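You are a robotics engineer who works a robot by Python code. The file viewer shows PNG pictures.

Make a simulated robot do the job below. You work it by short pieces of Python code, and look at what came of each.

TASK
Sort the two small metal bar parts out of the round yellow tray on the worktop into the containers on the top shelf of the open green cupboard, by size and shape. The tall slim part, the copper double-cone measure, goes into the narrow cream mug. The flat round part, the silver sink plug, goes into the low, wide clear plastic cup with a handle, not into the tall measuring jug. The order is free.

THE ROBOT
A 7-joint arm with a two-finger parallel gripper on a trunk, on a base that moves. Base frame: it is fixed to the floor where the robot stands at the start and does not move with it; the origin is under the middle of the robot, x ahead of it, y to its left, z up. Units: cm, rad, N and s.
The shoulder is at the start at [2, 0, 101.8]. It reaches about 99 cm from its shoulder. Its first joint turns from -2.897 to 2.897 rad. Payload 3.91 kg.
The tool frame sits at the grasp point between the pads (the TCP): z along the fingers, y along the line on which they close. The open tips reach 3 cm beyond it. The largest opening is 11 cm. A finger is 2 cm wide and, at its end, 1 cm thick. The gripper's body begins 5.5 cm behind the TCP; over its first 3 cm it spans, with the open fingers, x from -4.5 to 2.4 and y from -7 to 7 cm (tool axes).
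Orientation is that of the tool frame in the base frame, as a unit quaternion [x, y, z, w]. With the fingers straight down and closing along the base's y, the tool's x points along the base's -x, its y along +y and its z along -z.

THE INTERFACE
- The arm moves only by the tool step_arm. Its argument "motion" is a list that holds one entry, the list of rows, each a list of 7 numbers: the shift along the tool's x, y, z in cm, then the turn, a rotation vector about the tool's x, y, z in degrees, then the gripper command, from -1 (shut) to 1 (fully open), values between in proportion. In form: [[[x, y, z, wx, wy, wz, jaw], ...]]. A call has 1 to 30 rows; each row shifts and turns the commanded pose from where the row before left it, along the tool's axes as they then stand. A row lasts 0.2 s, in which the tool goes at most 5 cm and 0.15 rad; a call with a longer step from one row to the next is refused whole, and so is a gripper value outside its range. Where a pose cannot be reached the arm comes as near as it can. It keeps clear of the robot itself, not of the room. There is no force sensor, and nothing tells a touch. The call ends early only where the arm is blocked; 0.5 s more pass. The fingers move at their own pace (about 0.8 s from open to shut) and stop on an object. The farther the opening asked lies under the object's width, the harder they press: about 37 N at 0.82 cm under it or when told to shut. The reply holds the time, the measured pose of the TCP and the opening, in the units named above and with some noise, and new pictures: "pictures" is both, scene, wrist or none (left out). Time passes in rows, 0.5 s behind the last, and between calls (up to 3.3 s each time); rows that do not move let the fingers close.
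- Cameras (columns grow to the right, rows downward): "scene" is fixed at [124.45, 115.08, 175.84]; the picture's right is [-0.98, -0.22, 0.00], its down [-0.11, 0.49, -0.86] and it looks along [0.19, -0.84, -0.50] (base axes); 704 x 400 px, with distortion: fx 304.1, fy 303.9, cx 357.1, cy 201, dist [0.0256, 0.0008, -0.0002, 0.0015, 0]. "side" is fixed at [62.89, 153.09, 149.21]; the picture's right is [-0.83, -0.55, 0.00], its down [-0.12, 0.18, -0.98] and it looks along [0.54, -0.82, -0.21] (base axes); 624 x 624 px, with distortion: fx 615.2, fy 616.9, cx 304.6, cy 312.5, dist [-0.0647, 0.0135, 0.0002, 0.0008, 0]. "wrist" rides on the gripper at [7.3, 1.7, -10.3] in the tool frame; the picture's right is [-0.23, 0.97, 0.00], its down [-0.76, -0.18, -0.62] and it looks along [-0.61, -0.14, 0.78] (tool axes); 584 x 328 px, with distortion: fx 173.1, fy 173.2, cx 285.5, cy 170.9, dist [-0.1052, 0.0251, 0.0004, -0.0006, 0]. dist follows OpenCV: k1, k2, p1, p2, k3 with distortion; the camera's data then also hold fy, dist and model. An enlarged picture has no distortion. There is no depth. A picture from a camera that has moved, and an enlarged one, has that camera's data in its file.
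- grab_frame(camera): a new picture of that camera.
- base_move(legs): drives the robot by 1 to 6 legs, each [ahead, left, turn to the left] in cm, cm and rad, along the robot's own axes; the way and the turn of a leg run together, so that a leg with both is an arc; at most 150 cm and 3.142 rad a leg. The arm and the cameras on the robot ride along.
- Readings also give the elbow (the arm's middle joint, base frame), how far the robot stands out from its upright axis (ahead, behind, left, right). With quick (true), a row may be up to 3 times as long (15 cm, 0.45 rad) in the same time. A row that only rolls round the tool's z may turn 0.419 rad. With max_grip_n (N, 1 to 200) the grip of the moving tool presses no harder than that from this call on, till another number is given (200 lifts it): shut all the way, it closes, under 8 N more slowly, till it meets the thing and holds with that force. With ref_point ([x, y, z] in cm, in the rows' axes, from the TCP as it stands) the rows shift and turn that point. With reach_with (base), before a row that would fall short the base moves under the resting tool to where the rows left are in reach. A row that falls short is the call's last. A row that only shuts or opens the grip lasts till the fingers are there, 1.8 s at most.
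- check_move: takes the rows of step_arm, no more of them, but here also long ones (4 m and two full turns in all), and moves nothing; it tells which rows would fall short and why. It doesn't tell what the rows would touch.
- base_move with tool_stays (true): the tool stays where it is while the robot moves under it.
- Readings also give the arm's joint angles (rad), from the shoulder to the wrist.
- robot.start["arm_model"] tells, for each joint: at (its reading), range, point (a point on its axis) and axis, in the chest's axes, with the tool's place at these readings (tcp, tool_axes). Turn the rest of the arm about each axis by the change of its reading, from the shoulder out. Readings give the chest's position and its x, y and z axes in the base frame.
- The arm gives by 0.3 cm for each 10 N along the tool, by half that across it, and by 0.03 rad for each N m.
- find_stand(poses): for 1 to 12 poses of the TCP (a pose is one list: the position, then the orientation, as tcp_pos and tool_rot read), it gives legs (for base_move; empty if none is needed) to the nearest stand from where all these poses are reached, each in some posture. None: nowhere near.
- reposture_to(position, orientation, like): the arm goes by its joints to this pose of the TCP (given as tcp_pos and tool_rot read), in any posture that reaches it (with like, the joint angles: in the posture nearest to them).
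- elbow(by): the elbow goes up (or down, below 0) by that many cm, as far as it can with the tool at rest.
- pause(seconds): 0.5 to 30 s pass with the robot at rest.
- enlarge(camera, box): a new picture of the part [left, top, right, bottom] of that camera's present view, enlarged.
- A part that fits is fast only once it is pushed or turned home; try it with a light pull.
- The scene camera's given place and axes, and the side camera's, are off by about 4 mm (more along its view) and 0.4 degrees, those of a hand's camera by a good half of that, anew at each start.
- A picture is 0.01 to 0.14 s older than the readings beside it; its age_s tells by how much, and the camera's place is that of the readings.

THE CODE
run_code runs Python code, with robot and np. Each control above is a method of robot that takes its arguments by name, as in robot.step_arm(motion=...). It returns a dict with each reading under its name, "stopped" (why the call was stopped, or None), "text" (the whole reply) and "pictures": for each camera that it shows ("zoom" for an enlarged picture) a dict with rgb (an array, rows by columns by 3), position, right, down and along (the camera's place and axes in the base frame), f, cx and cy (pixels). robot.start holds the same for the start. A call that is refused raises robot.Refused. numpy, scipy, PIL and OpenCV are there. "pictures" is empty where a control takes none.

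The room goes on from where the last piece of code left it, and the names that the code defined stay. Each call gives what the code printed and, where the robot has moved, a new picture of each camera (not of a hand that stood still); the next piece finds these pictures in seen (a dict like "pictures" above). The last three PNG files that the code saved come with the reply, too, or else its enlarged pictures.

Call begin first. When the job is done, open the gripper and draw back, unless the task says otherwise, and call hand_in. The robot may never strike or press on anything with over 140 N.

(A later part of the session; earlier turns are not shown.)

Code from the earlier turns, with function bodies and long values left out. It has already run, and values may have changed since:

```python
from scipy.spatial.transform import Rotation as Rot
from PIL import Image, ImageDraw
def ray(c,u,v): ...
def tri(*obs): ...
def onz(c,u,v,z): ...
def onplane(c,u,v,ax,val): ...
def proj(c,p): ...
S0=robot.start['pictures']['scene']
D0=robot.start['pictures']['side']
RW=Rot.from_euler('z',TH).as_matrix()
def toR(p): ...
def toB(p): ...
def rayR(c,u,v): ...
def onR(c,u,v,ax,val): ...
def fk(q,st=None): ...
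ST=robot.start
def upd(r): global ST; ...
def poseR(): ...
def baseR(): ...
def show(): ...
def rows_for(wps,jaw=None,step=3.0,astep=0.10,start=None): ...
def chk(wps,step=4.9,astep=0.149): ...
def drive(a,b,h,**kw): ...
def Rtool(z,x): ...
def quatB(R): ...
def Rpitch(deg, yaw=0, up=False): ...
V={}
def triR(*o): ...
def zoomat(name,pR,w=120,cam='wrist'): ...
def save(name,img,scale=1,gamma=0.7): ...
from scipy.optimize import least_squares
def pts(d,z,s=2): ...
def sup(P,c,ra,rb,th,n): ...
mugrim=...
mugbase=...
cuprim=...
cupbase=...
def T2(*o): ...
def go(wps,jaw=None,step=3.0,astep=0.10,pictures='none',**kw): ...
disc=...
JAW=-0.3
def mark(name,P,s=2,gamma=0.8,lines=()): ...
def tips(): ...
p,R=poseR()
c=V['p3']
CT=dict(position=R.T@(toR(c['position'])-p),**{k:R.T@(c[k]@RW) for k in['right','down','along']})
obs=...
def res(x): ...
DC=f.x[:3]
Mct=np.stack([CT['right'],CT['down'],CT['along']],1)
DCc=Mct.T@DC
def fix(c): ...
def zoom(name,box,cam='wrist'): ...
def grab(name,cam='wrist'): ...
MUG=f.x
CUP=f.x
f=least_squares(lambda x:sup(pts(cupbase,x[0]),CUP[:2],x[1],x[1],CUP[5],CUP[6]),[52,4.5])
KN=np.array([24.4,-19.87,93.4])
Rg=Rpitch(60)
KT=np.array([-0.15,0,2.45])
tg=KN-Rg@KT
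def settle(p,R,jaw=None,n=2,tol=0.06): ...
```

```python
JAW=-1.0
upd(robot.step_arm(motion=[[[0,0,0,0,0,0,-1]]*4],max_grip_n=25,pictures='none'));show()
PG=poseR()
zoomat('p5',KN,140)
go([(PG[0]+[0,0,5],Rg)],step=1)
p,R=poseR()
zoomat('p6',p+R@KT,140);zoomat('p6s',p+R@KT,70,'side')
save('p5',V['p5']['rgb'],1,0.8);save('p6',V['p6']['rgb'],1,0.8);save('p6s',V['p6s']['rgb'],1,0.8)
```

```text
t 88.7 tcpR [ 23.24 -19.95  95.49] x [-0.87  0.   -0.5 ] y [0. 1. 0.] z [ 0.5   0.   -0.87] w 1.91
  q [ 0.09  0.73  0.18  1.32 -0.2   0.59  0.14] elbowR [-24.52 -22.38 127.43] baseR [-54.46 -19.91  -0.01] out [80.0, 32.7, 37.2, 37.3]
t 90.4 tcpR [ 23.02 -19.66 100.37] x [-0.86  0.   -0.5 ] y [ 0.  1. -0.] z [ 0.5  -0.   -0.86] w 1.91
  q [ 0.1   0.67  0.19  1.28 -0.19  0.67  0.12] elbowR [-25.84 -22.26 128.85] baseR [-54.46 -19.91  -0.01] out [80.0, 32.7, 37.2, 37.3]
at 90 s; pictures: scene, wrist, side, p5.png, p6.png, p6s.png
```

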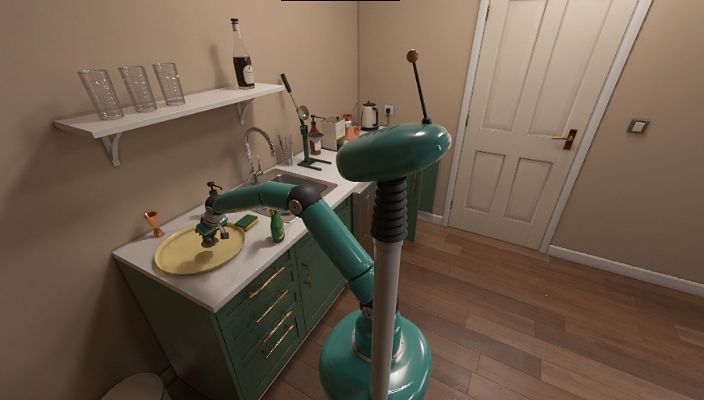

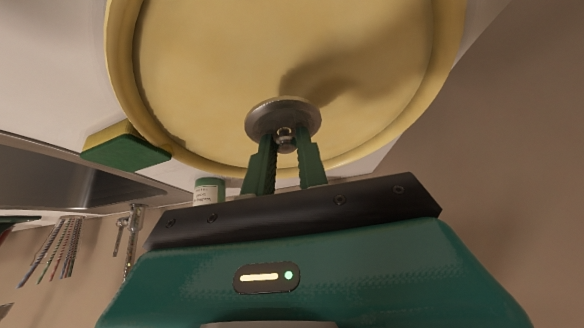

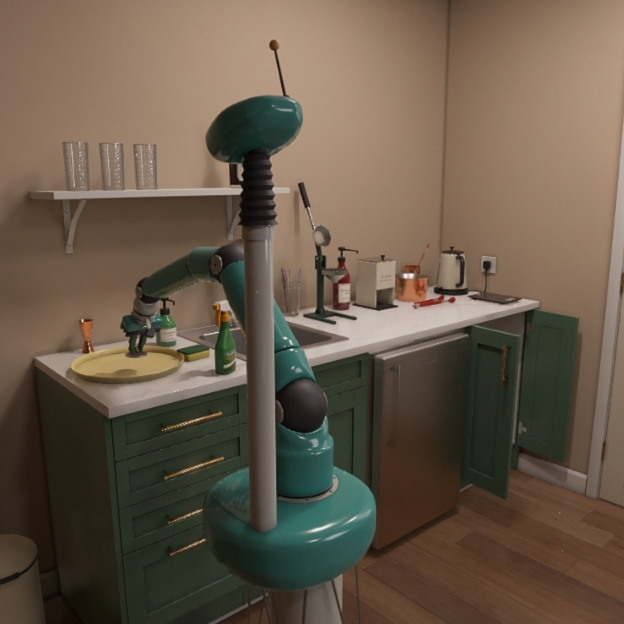

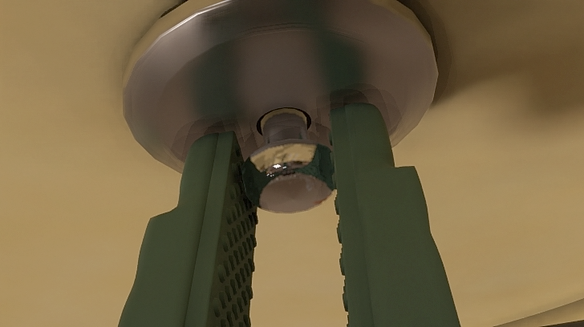

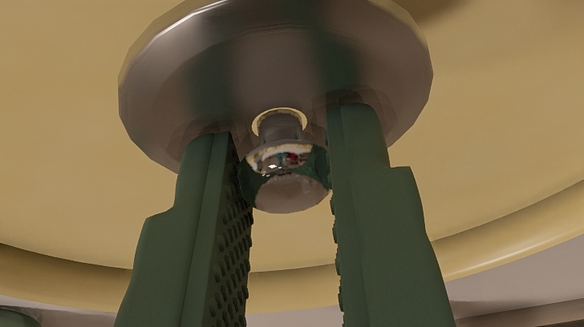

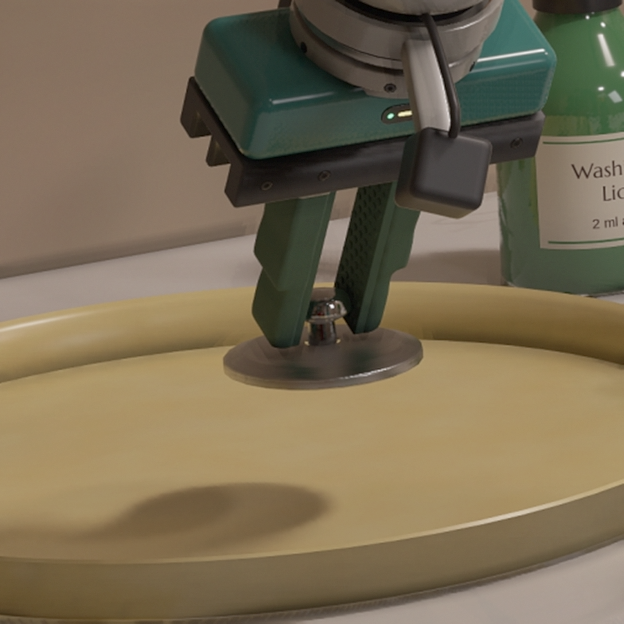

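```python
go([([22,-19.9,108],Rg),([2,-19.9,110],Rg)],step=2.5)
drive(-105,-20,0.0)
print('w',ST['width'])
drive(-105,-170,0.0)
p,R=poseR()
zoomat('p7',p+R@KT,140)
```

```text
t 93.8 tcpR [  2.07 -19.76 110.1 ] x [-0.87 -0.   -0.5 ] y [ 0.  1. -0.] z [ 0.5  -0.   -0.87] w 0.01
  q [ 0.19  0.06  0.22  1.91 -0.04  0.66  0.04] elbowR [-46.62 -20.73 139.59] baseR [-54.46 -19.91  -0.01] out [59.1, 32.7, 37.2, 37.3]
t 101.4 tcpR [-49.54 -19.48 110.03] x [-0.87 -0.01 -0.5 ] y [-0.01  1.   -0.  ] z [ 0.5   0.   -0.87] w 0.01
  q [ 0.19  0.05  0.22  1.91 -0.03  0.65  0.03] elbowR [-98.26 -20.85 139.48] baseR [-105.98  -20.63   -0.  ] out [59.0, 32.0, 37.3, 37.2]
w 0.01
t 120.6 tcpR [ -49.52 -167.58  110.17] x [-0.87  0.   -0.5 ] y [ 0.  1. -0.] z [ 0.5  -0.   -0.87] w 0.01
  q [ 0.19  0.05  0.22  1.91 -0.03  0.65  0.03] elbowR [ -98.4  -168.25  139.45] baseR [-106.36 -167.71   -0.02] out [59.0, 33.7, 37.2, 37.2]
at 121 s; pictures: scene, wrist, side, 095_zoom.png
```

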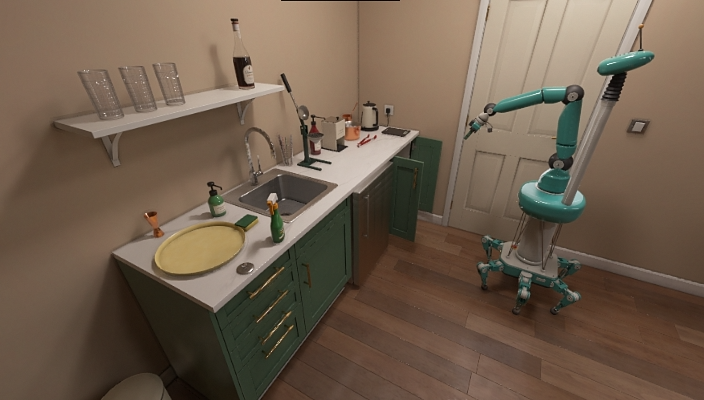

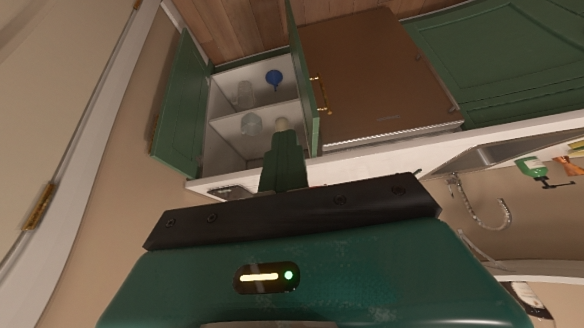

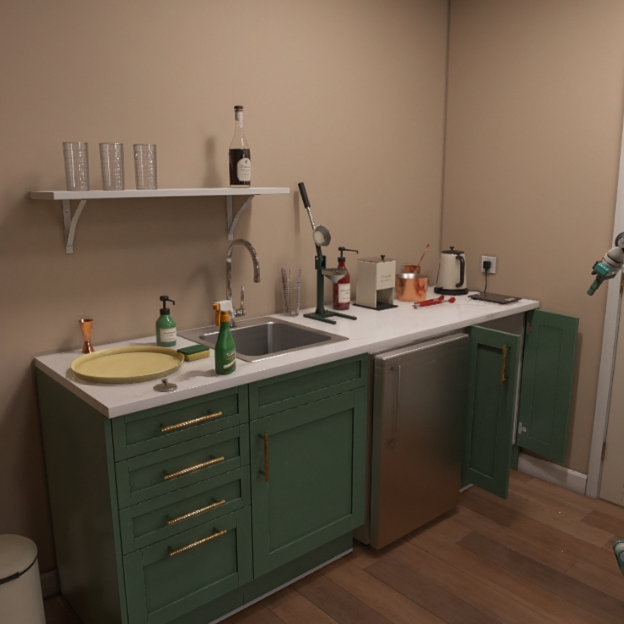

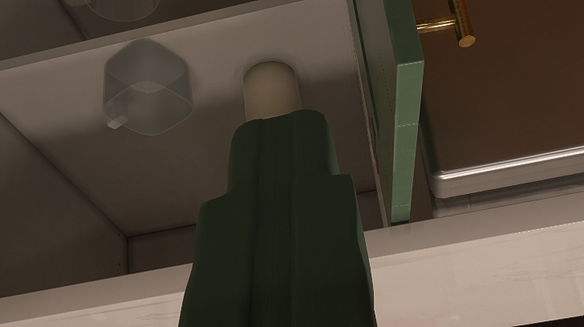

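```python
a=robot.enlarge(camera='side',box=[55,290,215,400])['pictures']['zoom'];b=robot.enlarge(camera='scene',box=[130,190,270,290])['pictures']['zoom']
V['f1']=a;V['f2']=b
zoom('f3',[135,355,200,420],'side')
JAW=-0.3
upd(robot.step_arm(motion=[[[0,0,0,0,0,0,JAW]]*3],pictures='none'))
print(triR((D0,165,382),(S0,246,265)))
drive(-105,-20,0.0)
```

```text
(array([  4.1 , -19.01,  93.35]), [0.44, 0.44])
t 140.2 tcpR [-48.91 -22.64 110.12] x [-0.87  0.   -0.5 ] y [-0.  1.  0.] z [ 0.5   0.   -0.87] w 3.78
  q [ 0.19  0.05  0.22  1.91 -0.03  0.65  0.03] elbowR [-97.36 -23.39 139.57] baseR [-105.43  -23.14   -0.02] out [59.1, 34.1, 37.2, 37.3]
at 140 s; pictures: scene, wrist, side, 097_zoom.png, 098_zoom.png, 099_zoom.png
```

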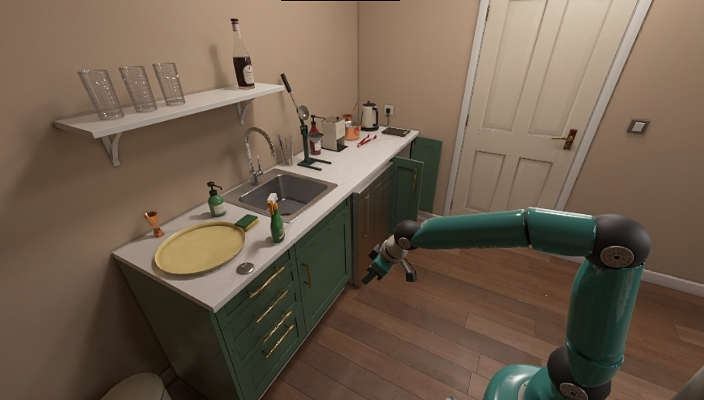

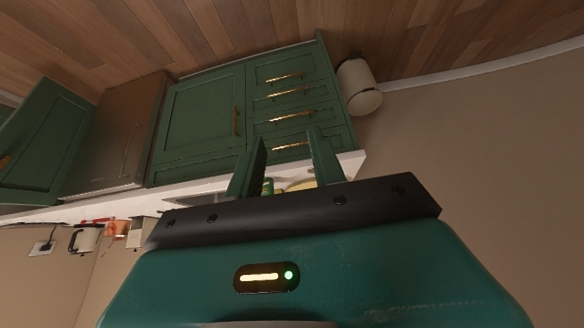

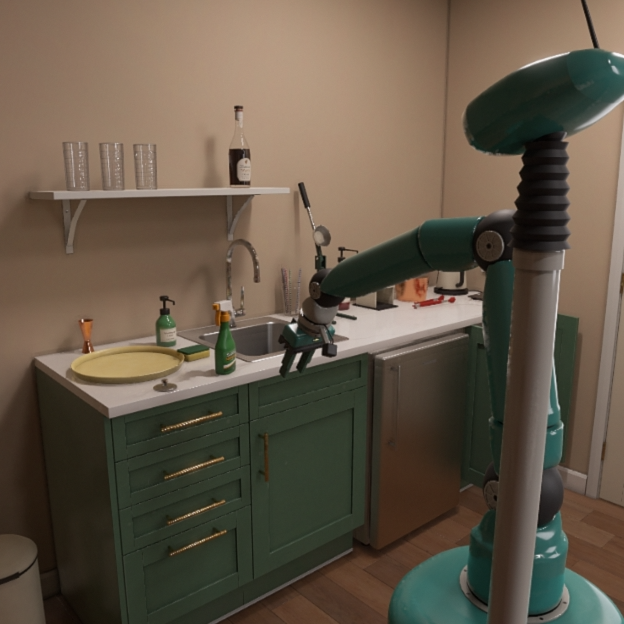

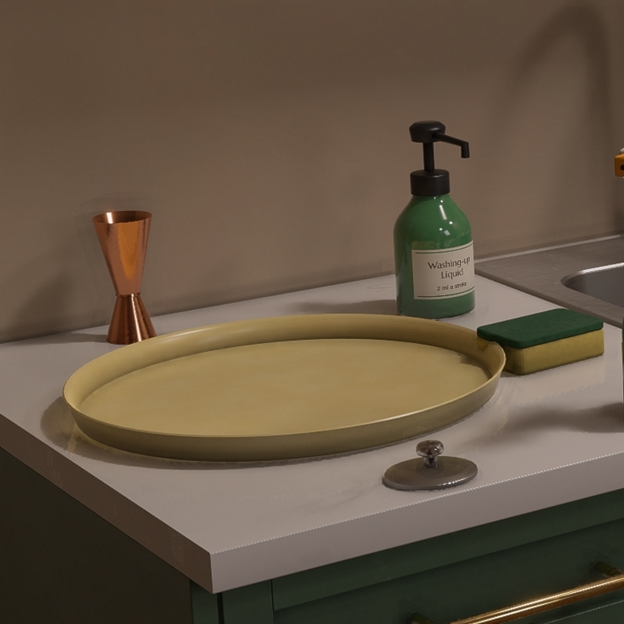

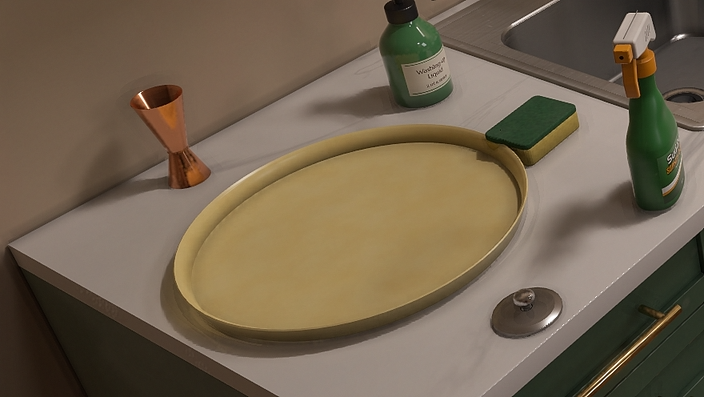

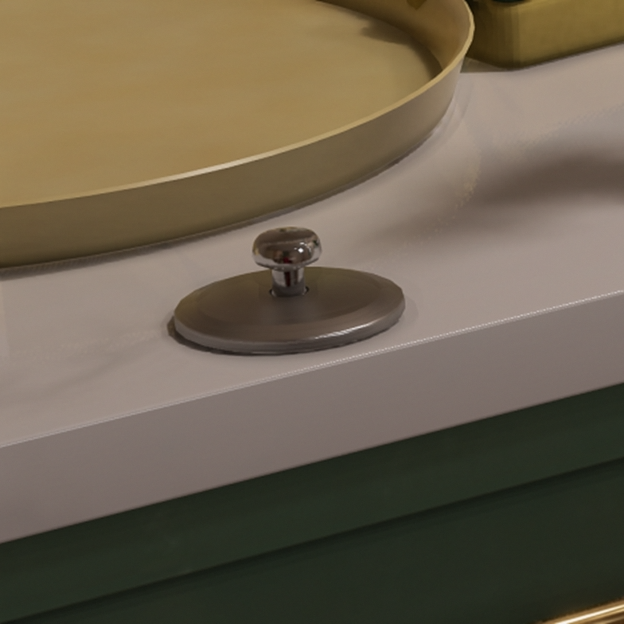

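```python
print(triR((V['f1'],430,447),(V['f2'],524,297)))
drive(-62,-20,0.0)
K0=np.array([4.5,-19.3,93.1])
go([(K0+[-4,0,12],Rpitch(80))])
zoomat('q1',K0,100)
go([(K0+[-7,0,5],Rpitch(50))])
zoomat('q2',K0,100)
for n in ['q1','q2']: mark(n,[K0])
```

```text
(array([  4.5 , -18.88,  93.6 ]), [0.16, 0.16])
t 146.1 tcpR [ -4.75 -17.44 110.13] x [-0.87 -0.02 -0.5 ] y [-0.02  1.   -0.  ] z [ 0.5   0.01 -0.87] w 3.78
  q [ 0.19  0.05  0.22  1.91 -0.03  0.65  0.03] elbowR [-53.27 -19.22 139.29] baseR [-61.64 -19.29   0.01] out [59.1, 33.0, 37.1, 37.3]
t 147.3 tcpR [  0.44 -19.22 105.08] x [-0.99 -0.   -0.17] y [-0.  1. -0.] z [ 0.17 -0.   -0.99] w 3.78
  q [ 0.17  0.38  0.2   1.55 -0.09  1.04  0.06] elbowR [-41.91 -21.08 135.57] baseR [-61.67 -19.29   0.01] out [65.4, 33.0, 37.1, 37.3]
t 148.9 tcpR [ -2.44 -19.42  98.14] x [-0.76 -0.   -0.65] y [-0.  1.  0.] z [ 0.65  0.   -0.76] w 3.78
  q [ 0.13  0.21  0.13  2.11 -0.17  0.12  0.15] elbowR [-47.43 -20.38 138.17] baseR [-61.64 -19.29   0.01] out [61.8, 32.9, 37.1, 37.3]
at 149 s; pictures: scene, wrist, side, q1.png, q2.png
```

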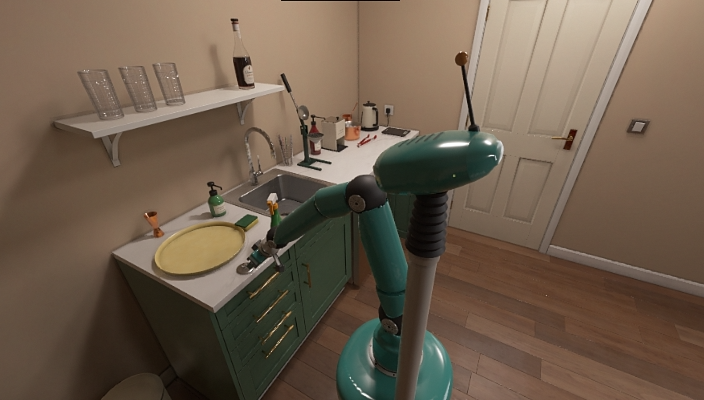

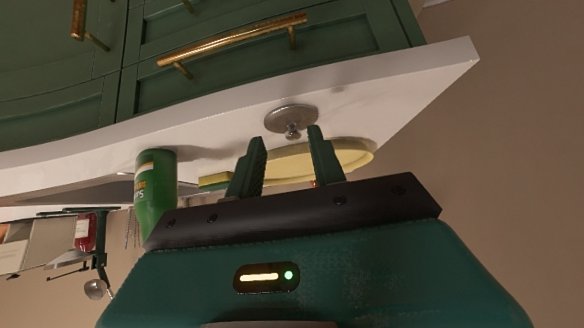

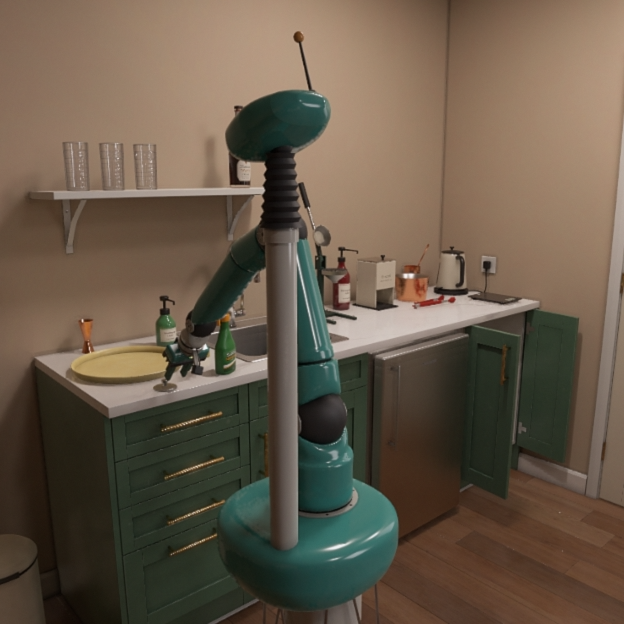

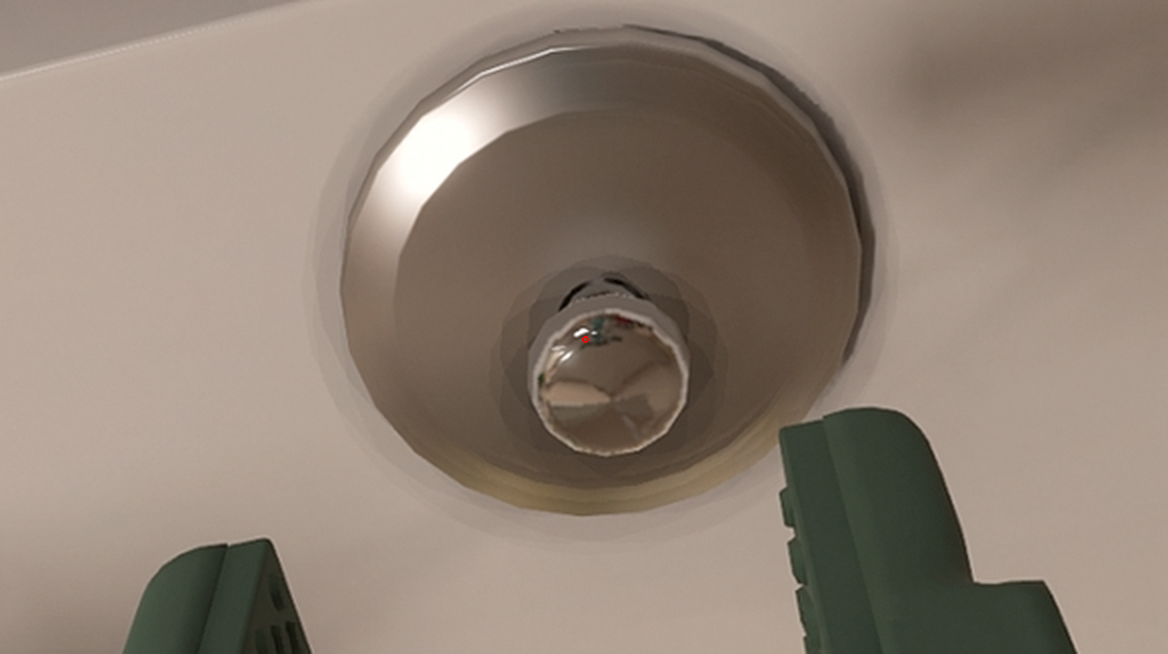

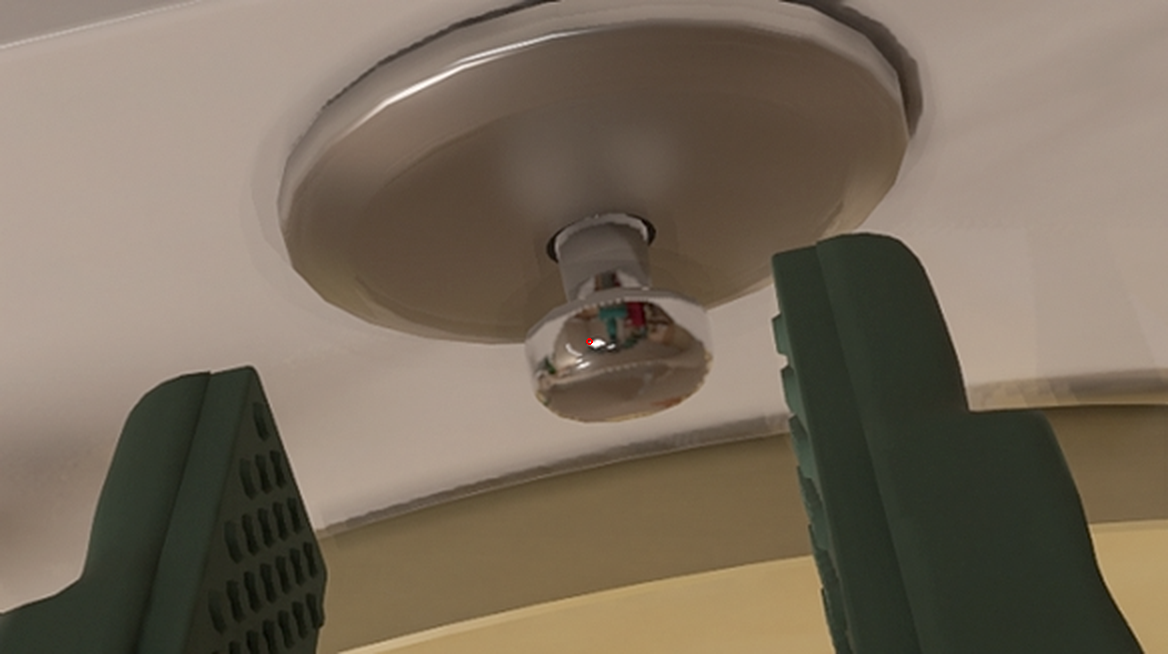

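```python
K1,e=T2(('q1',609,378),('q2',619,350));print('knob',K1,e)
SB,e=T2(('q1',603,313),('q2',601,240));print('stem base',SB,e)
Rg=Rpitch(62)
# lower pad corner (x=+1,z=3) at disc-top height; knob 0.85 from the pad's lower edge
Kc=np.array([K1[0],K1[1],K1[2]-0.1]);h=Kc[2]-(SB[2]-0.03)
d2=0.85;d1=(h-d2*np.cos(np.radians(62)))/np.sin(np.radians(62));print(h,d1)
KT=np.array([1-d2,0,3-d1]);tg=Kc-Rg@KT;print(tg)
go([(tg+[0,0,3],Rg)],step=2)
go([(tg+[0,0,0.4],Rg)],step=1)
settle(tg,Rg,n=1)
upd(robot.pause(seconds=0.5));show()
zoomat('q3',K1,140);zoomat('q3s',K1,60,'side');zoomat('q3c',K1,60,'scene')
mark('q3',tips()+[K1]);save('q3s',V['q3s']['rgb'],1,0.8);save('q3c',V['q3c']['rgb'],1,0.8)
```

```text
knob [  5.18 -19.09  92.97] [0.04, 0.04]
stem base [  5.   -19.07  91.75] [0.03, 0.03]
1.1490380254207224 0.8494130377821242
[  4.31 -19.09  94.84]
t 150.1 tcpR [  4.34 -19.02  97.93] x [-0.88  0.01 -0.47] y [0.01 1.   0.  ] z [ 0.47 -0.   -0.88] w 3.78
  q [ 0.13  0.41  0.16  1.75 -0.14  0.5   0.12] elbowR [-40.8  -20.91 135.18] baseR [-61.65 -19.29   0.01] out [68.1, 32.9, 37.1, 37.3]
t 151.1 tcpR [  4.21 -19.12  94.87] x [-0.88 -0.   -0.47] y [-0.  1.  0.] z [ 0.47  0.   -0.88] w 3.78
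  q [ 0.13  0.45  0.15  1.78 -0.15  0.43  0.12] elbowR [-39.41 -21.1  133.96] baseR [-61.64 -19.29   0.01] out [68.0, 32.9, 37.1, 37.3]
t 151.8 tcpR [  4.36 -19.24  95.  ] x [-0.88  0.   -0.47] y [ 0.01  1.   -0.01] z [ 0.47 -0.01 -0.88] w 3.78
  q [ 0.11  0.45  0.13  1.77 -0.16  0.43  0.14] elbowR [-39.21 -21.04 134.25] baseR [-61.64 -19.29   0.01] out [68.2, 32.9, 37.1, 37.3]
t 152.3 tcpR [  4.35 -19.2   95.01] x [-0.88  0.   -0.47] y [ 0.01  1.   -0.01] z [ 0.47 -0.01 -0.88] w 3.78
  q [ 0.11  0.45  0.13  1.77 -0.16  0.43  0.14] elbowR [-39.21 -21.04 134.25] baseR [-61.64 -19.29   0.01] out [68.2, 32.9, 37.1, 37.3]
at 152 s; pictures: scene, wrist, side, q3.png, q3s.png, q3c.png
```

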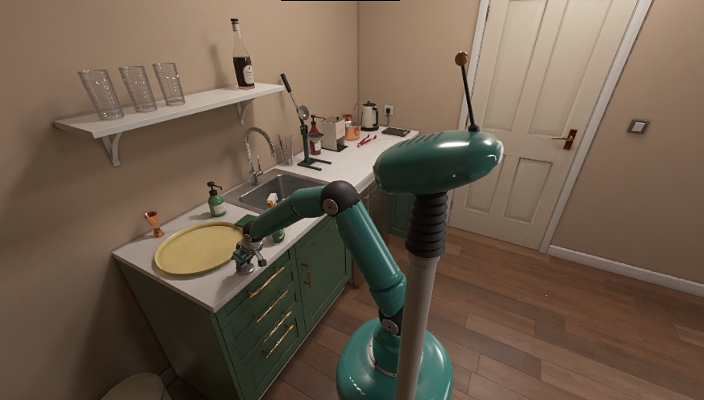

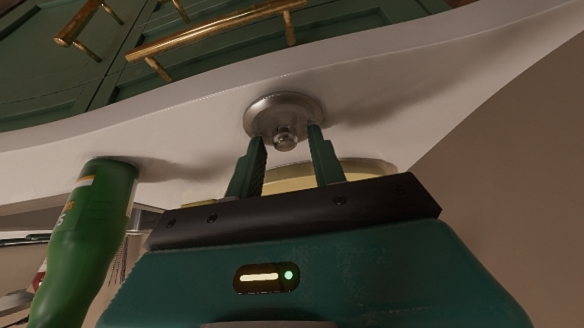

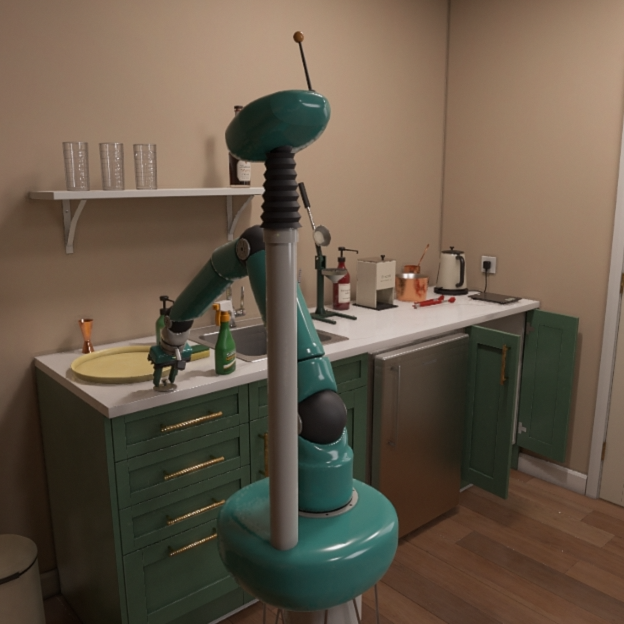

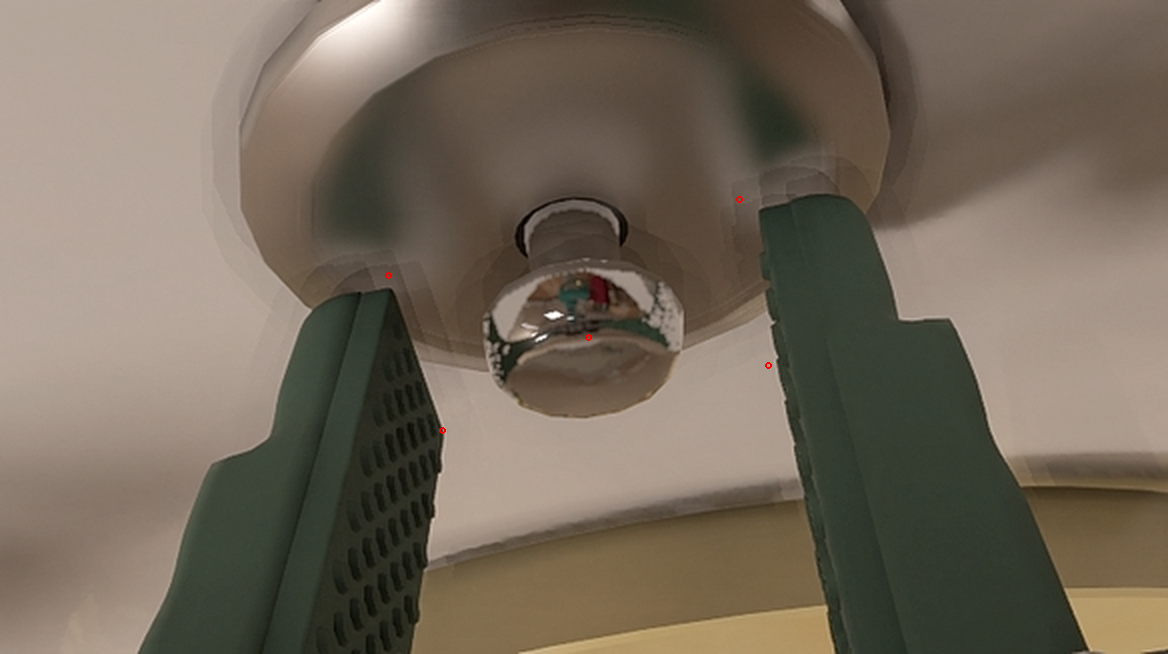

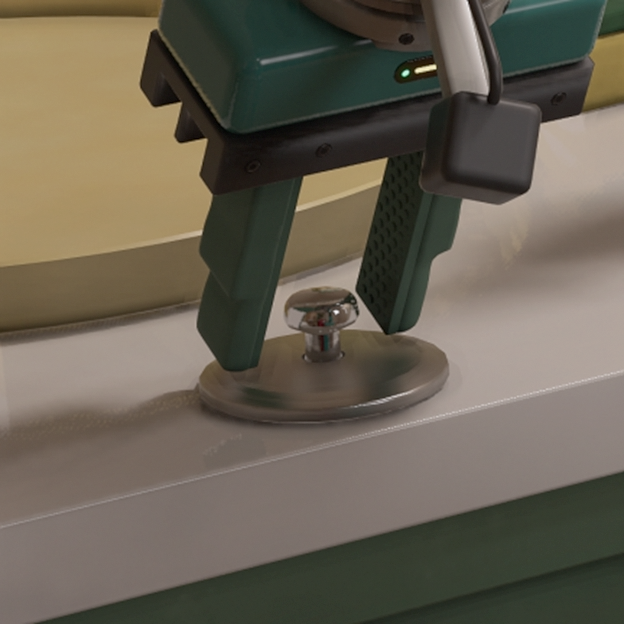

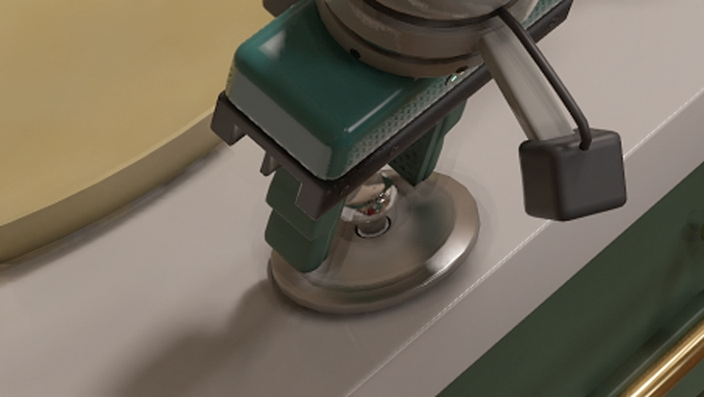

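```python
def nudge(d,jaw=None,n=1,hold=1):
    p,R=poseR();jaw=JAW if jaw is None else jaw
    rows=[[*map(float,R.T@np.array(d,float)/n),0,0,0,float(jaw)]]*n+[[0,0,0,0,0,0,float(jaw)]]*hold
    upd(robot.step_arm(motion=[rows],pictures='none'));p1=poseR()[0];print('asked',np.array(d),'got',p1-p,'now',p1,'w',ST['width'])
JAW=-0.52
nudge([0,0.05,0],hold=2)
for i in range(3):
    nudge([0,0,-0.2])
zoomat('q4',K1,140);zoomat('q4s',K1,60,'side')
mark('q4',[K1]);save('q4s',V['q4s']['rgb'],1,0.8)
```

```text
asked [0.   0.05 0.  ] got [-0.01  0.15 -0.05] now [  4.34 -19.05  94.96] w 2.61
asked [ 0.   0.  -0.2] got [ 0.03 -0.04 -0.27] now [  4.37 -19.09  94.69] w 2.57
asked [ 0.   0.  -0.2] got [ 0.03  0.02 -0.01] now [  4.39 -19.07  94.68] w 2.57
asked [ 0.   0.  -0.2] got [ 0.01  0.   -0.02] now [  4.4  -19.07  94.66] w 2.57
at 155 s; pictures: scene, wrist, side, q4.png, q4s.png
```

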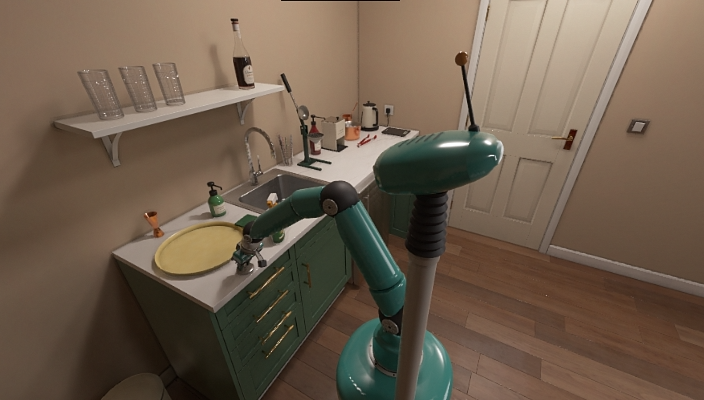

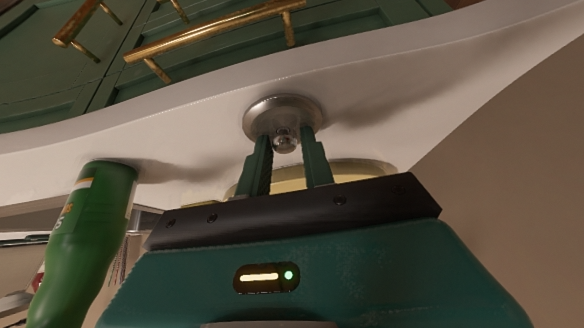

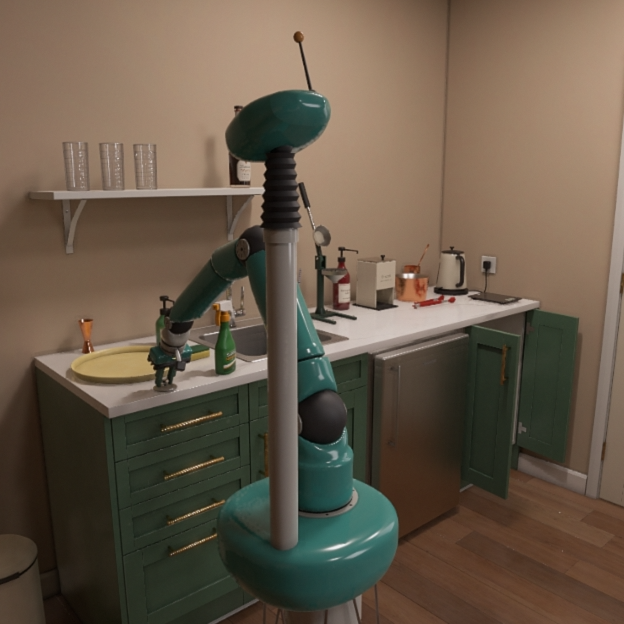

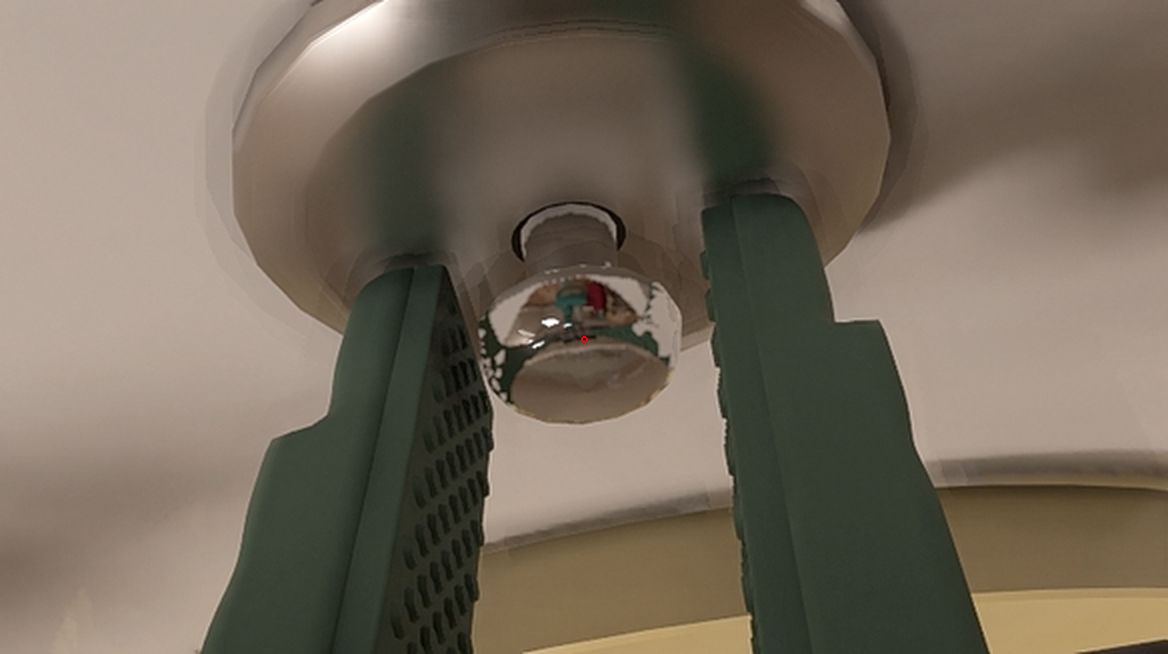

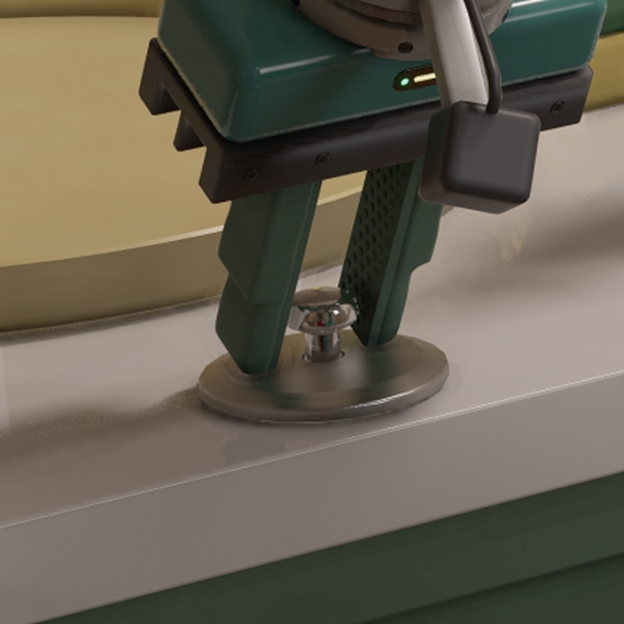

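```python
nudge([0,0,0.33])
JAW=-1.0
upd(robot.step_arm(motion=[[[0,0,0,0,0,0,-1]]*4],max_grip_n=40,pictures='none'));show()
PG=poseR();KT=PG[1].T@(K1-PG[0]);print('knob in tool',KT)
BOX=[230,90,340,170]
zoom('h0',BOX)
go([(PG[0]+[0,0,1.5],Rg)],step=0.5)
zoom('h1',BOX)
upd(robot.pause(seconds=6));print(ST['width'])
zoom('h2',BOX)
def tile(names,out='tile',n=2):
    ims=[V[k]['rgb'] for k in names]
    while len(ims)%n: ims.append(ims[0]*0)
    save(out,np.vstack([np.hstack(ims[i:i+n]) for i in range(0,len(ims),n)]),1,0.8)
tile(['h0','h1','h2'])
```

```text
asked [0.   0.   0.33] got [ 0.   -0.01  0.02] now [  4.41 -19.08  94.68] w 2.57
t 156.4 tcpR [  4.39 -19.07  94.7 ] x [-0.88  0.   -0.47] y [ 0.01  1.   -0.  ] z [ 0.47 -0.01 -0.88] w 1.87
  q [ 0.11  0.45  0.13  1.78 -0.16  0.43  0.14] elbowR [-39.52 -20.71 134.1 ] baseR [-61.64 -19.29   0.01] out [68.2, 32.9, 37.1, 37.3]
knob in tool [ 0.12 -0.02  1.9 ]
t 157.4 tcpR [  4.3  -19.08  96.17] x [-0.88 -0.   -0.47] y [-0.  1. -0.] z [ 0.47 -0.   -0.88] w 1.87
  q [ 0.13  0.43  0.15  1.77 -0.15  0.46  0.12] elbowR [-40.23 -20.74 134.33] baseR [-61.64 -19.29   0.01] out [68.2, 32.9, 37.1, 37.3]
1.87
at 163 s; pictures: scene, wrist, side, tile.png
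```

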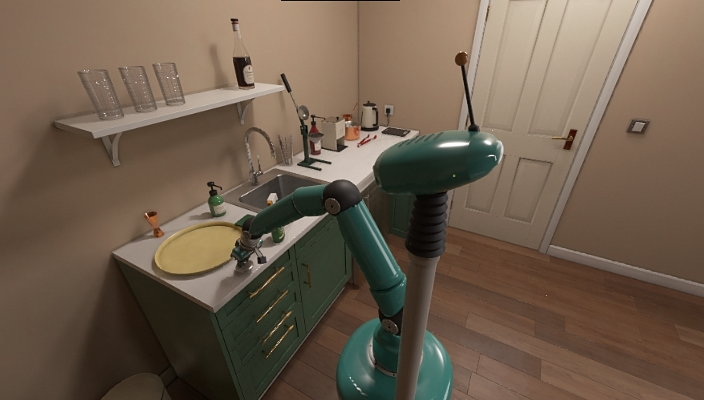

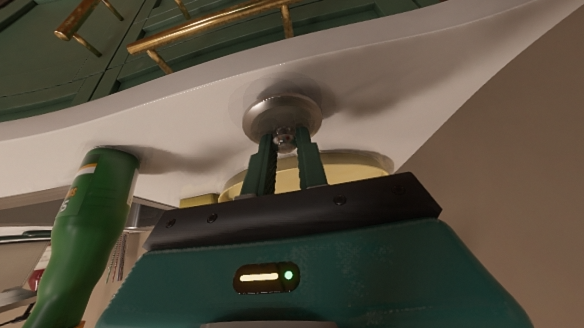

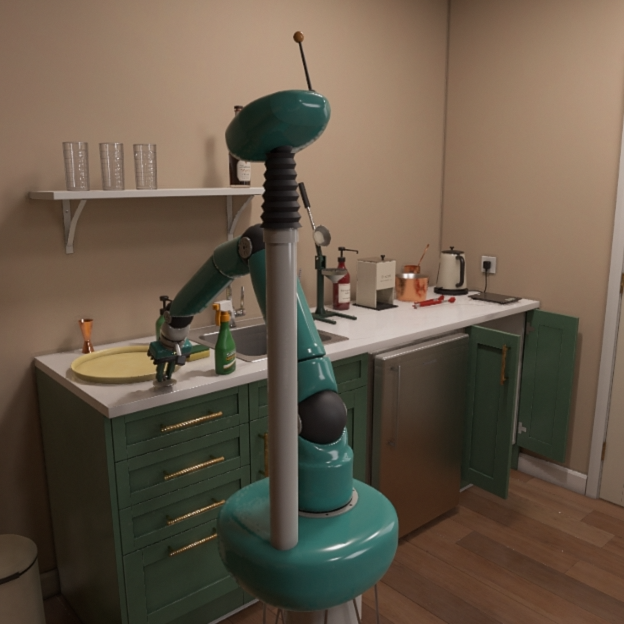

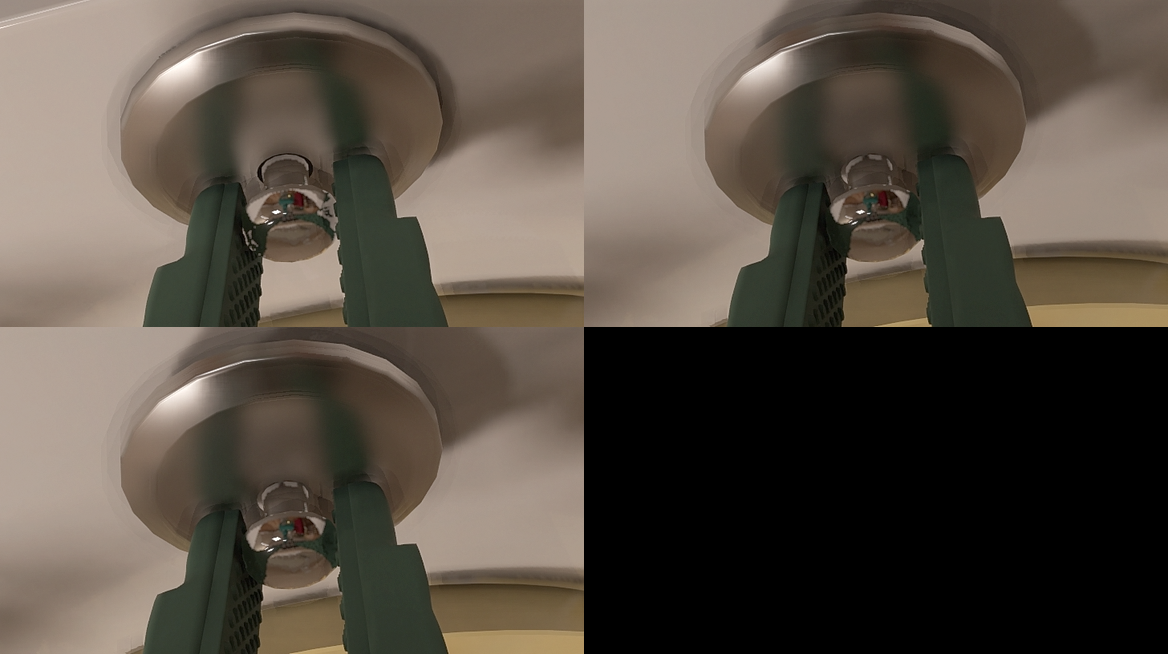

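```python
def held(lo=1.5):
    if ST['width']<lo: raise RuntimeError('lost it, width %.2f'%ST['width'])
go([([4.4,-19.1,99.5],Rg),([25,-19.1,99.5],Rg),([25,-19.1,97],Rg)],step=1.5);held()
zoom('h3',BOX)
go([([32,-19.1,97],Rg),([22,-19.1,97],Rg),([32,-19.1,97],Rg),([22,-19.1,97],Rg),([27,-22,97],Rg),([27,-16,97],Rg),([27,-19,100],Rg),([27,-19,97],Rg)],step=2.5);held()
zoom('h4',BOX)
upd(robot.pause(seconds=10));held()
zoom('h5',BOX)
tile(['h0','h3','h4','h5'])
```

```text
t 167.7 tcpR [ 25.12 -19.03  97.18] x [-0.89 -0.   -0.46] y [-0.01  1.    0.  ] z [ 0.46  0.   -0.89] w 1.87
  q [ 0.06  1.06  0.14  0.65 -0.15  0.95  0.05] elbowR [-24.34 -20.15 116.99] baseR [-61.64 -19.29   0.01] out [89.0, 32.9, 37.1, 37.3]
t 168.7 tcpR [ 27.27 -19.18  96.98] x [-0.88 -0.   -0.47] y [-0.  1.  0.] z [ 0.47  0.   -0.88] w 1.87
  q [ 0.03  1.29  0.14  0.21 -0.15  1.15  0.01] elbowR [-22.11 -19.18 108.56] baseR [-61.64 -19.29   0.01] out [91.2, 32.9, 37.1, 37.3]
at 179 s; pictures: scene, wrist, side, tile.png
```

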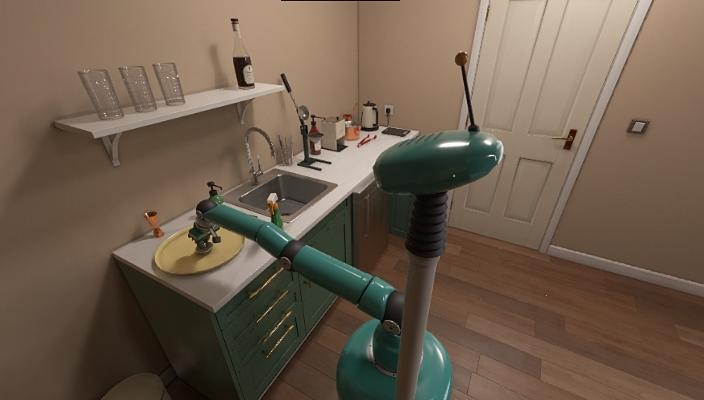

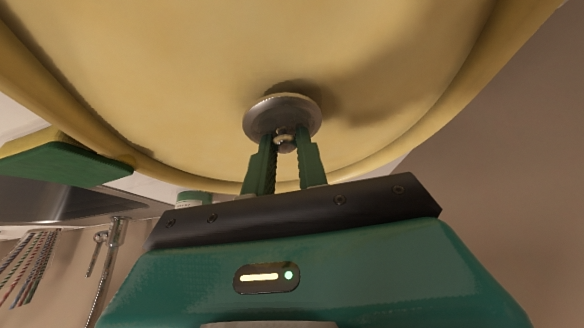

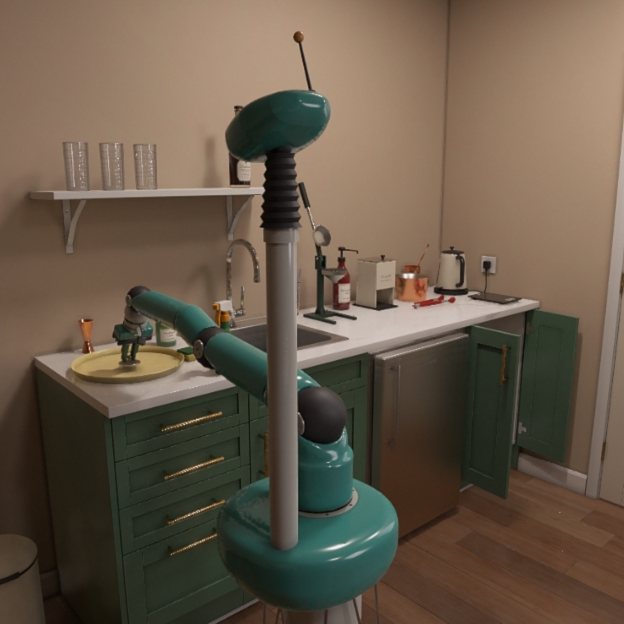

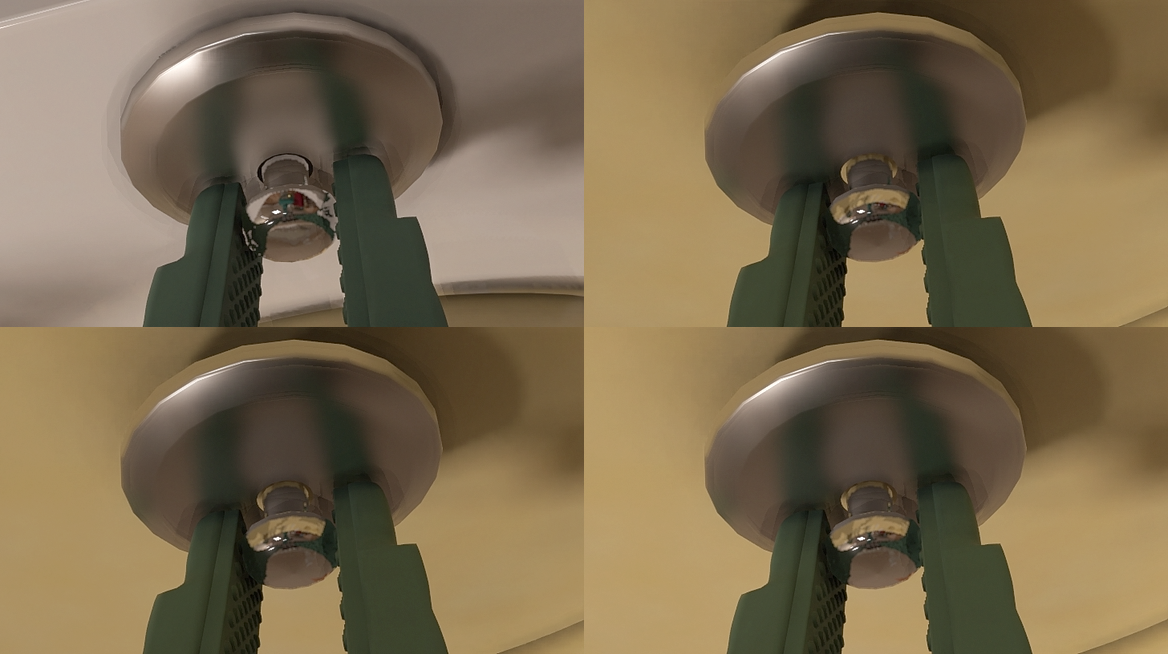

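```python
go([([23,-19.1,99.5],Rg)],step=1.0);held()
go([([14,-19.1,99.5],Rg),([23,-19.1,99.5],Rg),([14,-19.1,99.5],Rg),([22,-19.1,99.5],Rg),([22,-22,99.5],Rg),([22,-16,99.5],Rg),([22,-19,102],Rg),([22,-19,99.5],Rg)],step=2.5);held()
zoom('h4',BOX)
go([([5,-19.1,99.5],Rg)],step=1.5);held()
zoom('h5',BOX)
tile(['h0','h3','h4','h5'])
```

```text
t 180.2 tcpR [ 22.95 -18.95  99.33] x [-0.88 -0.   -0.47] y [-0.  1.  0.] z [ 0.47  0.   -0.88] w 1.87
  q [ 0.1   0.94  0.21  0.83 -0.22  0.9   0.09] elbowR [-26.73 -21.24 121.22] baseR [-61.64 -19.29   0.01] out [86.8, 32.9, 37.1, 37.3]
t 185.5 tcpR [ 21.87 -19.24  99.75] x [-0.88  0.01 -0.48] y [ 0.01  1.   -0.  ] z [ 0.48 -0.01 -0.88] w 1.87
  q [ 0.09  0.89  0.18  0.92 -0.19  0.86  0.09] elbowR [-27.59 -21.04 122.94] baseR [-61.65 -19.28   0.01] out [85.7, 32.9, 37.1, 37.3]
t 188.2 tcpR [  5.19 -19.14  99.6 ] x [-0.88 -0.   -0.47] y [-0.  1. -0.] z [ 0.47 -0.   -0.88] w 1.87
  q [ 0.17  0.42  0.19  1.7  -0.15  0.55  0.11] elbowR [-40.43 -21.29 134.95] baseR [-61.64 -19.29   0.01] out [69.0, 32.9, 37.1, 37.3]
at 188 s; pictures: scene, wrist, side, tile.png
```

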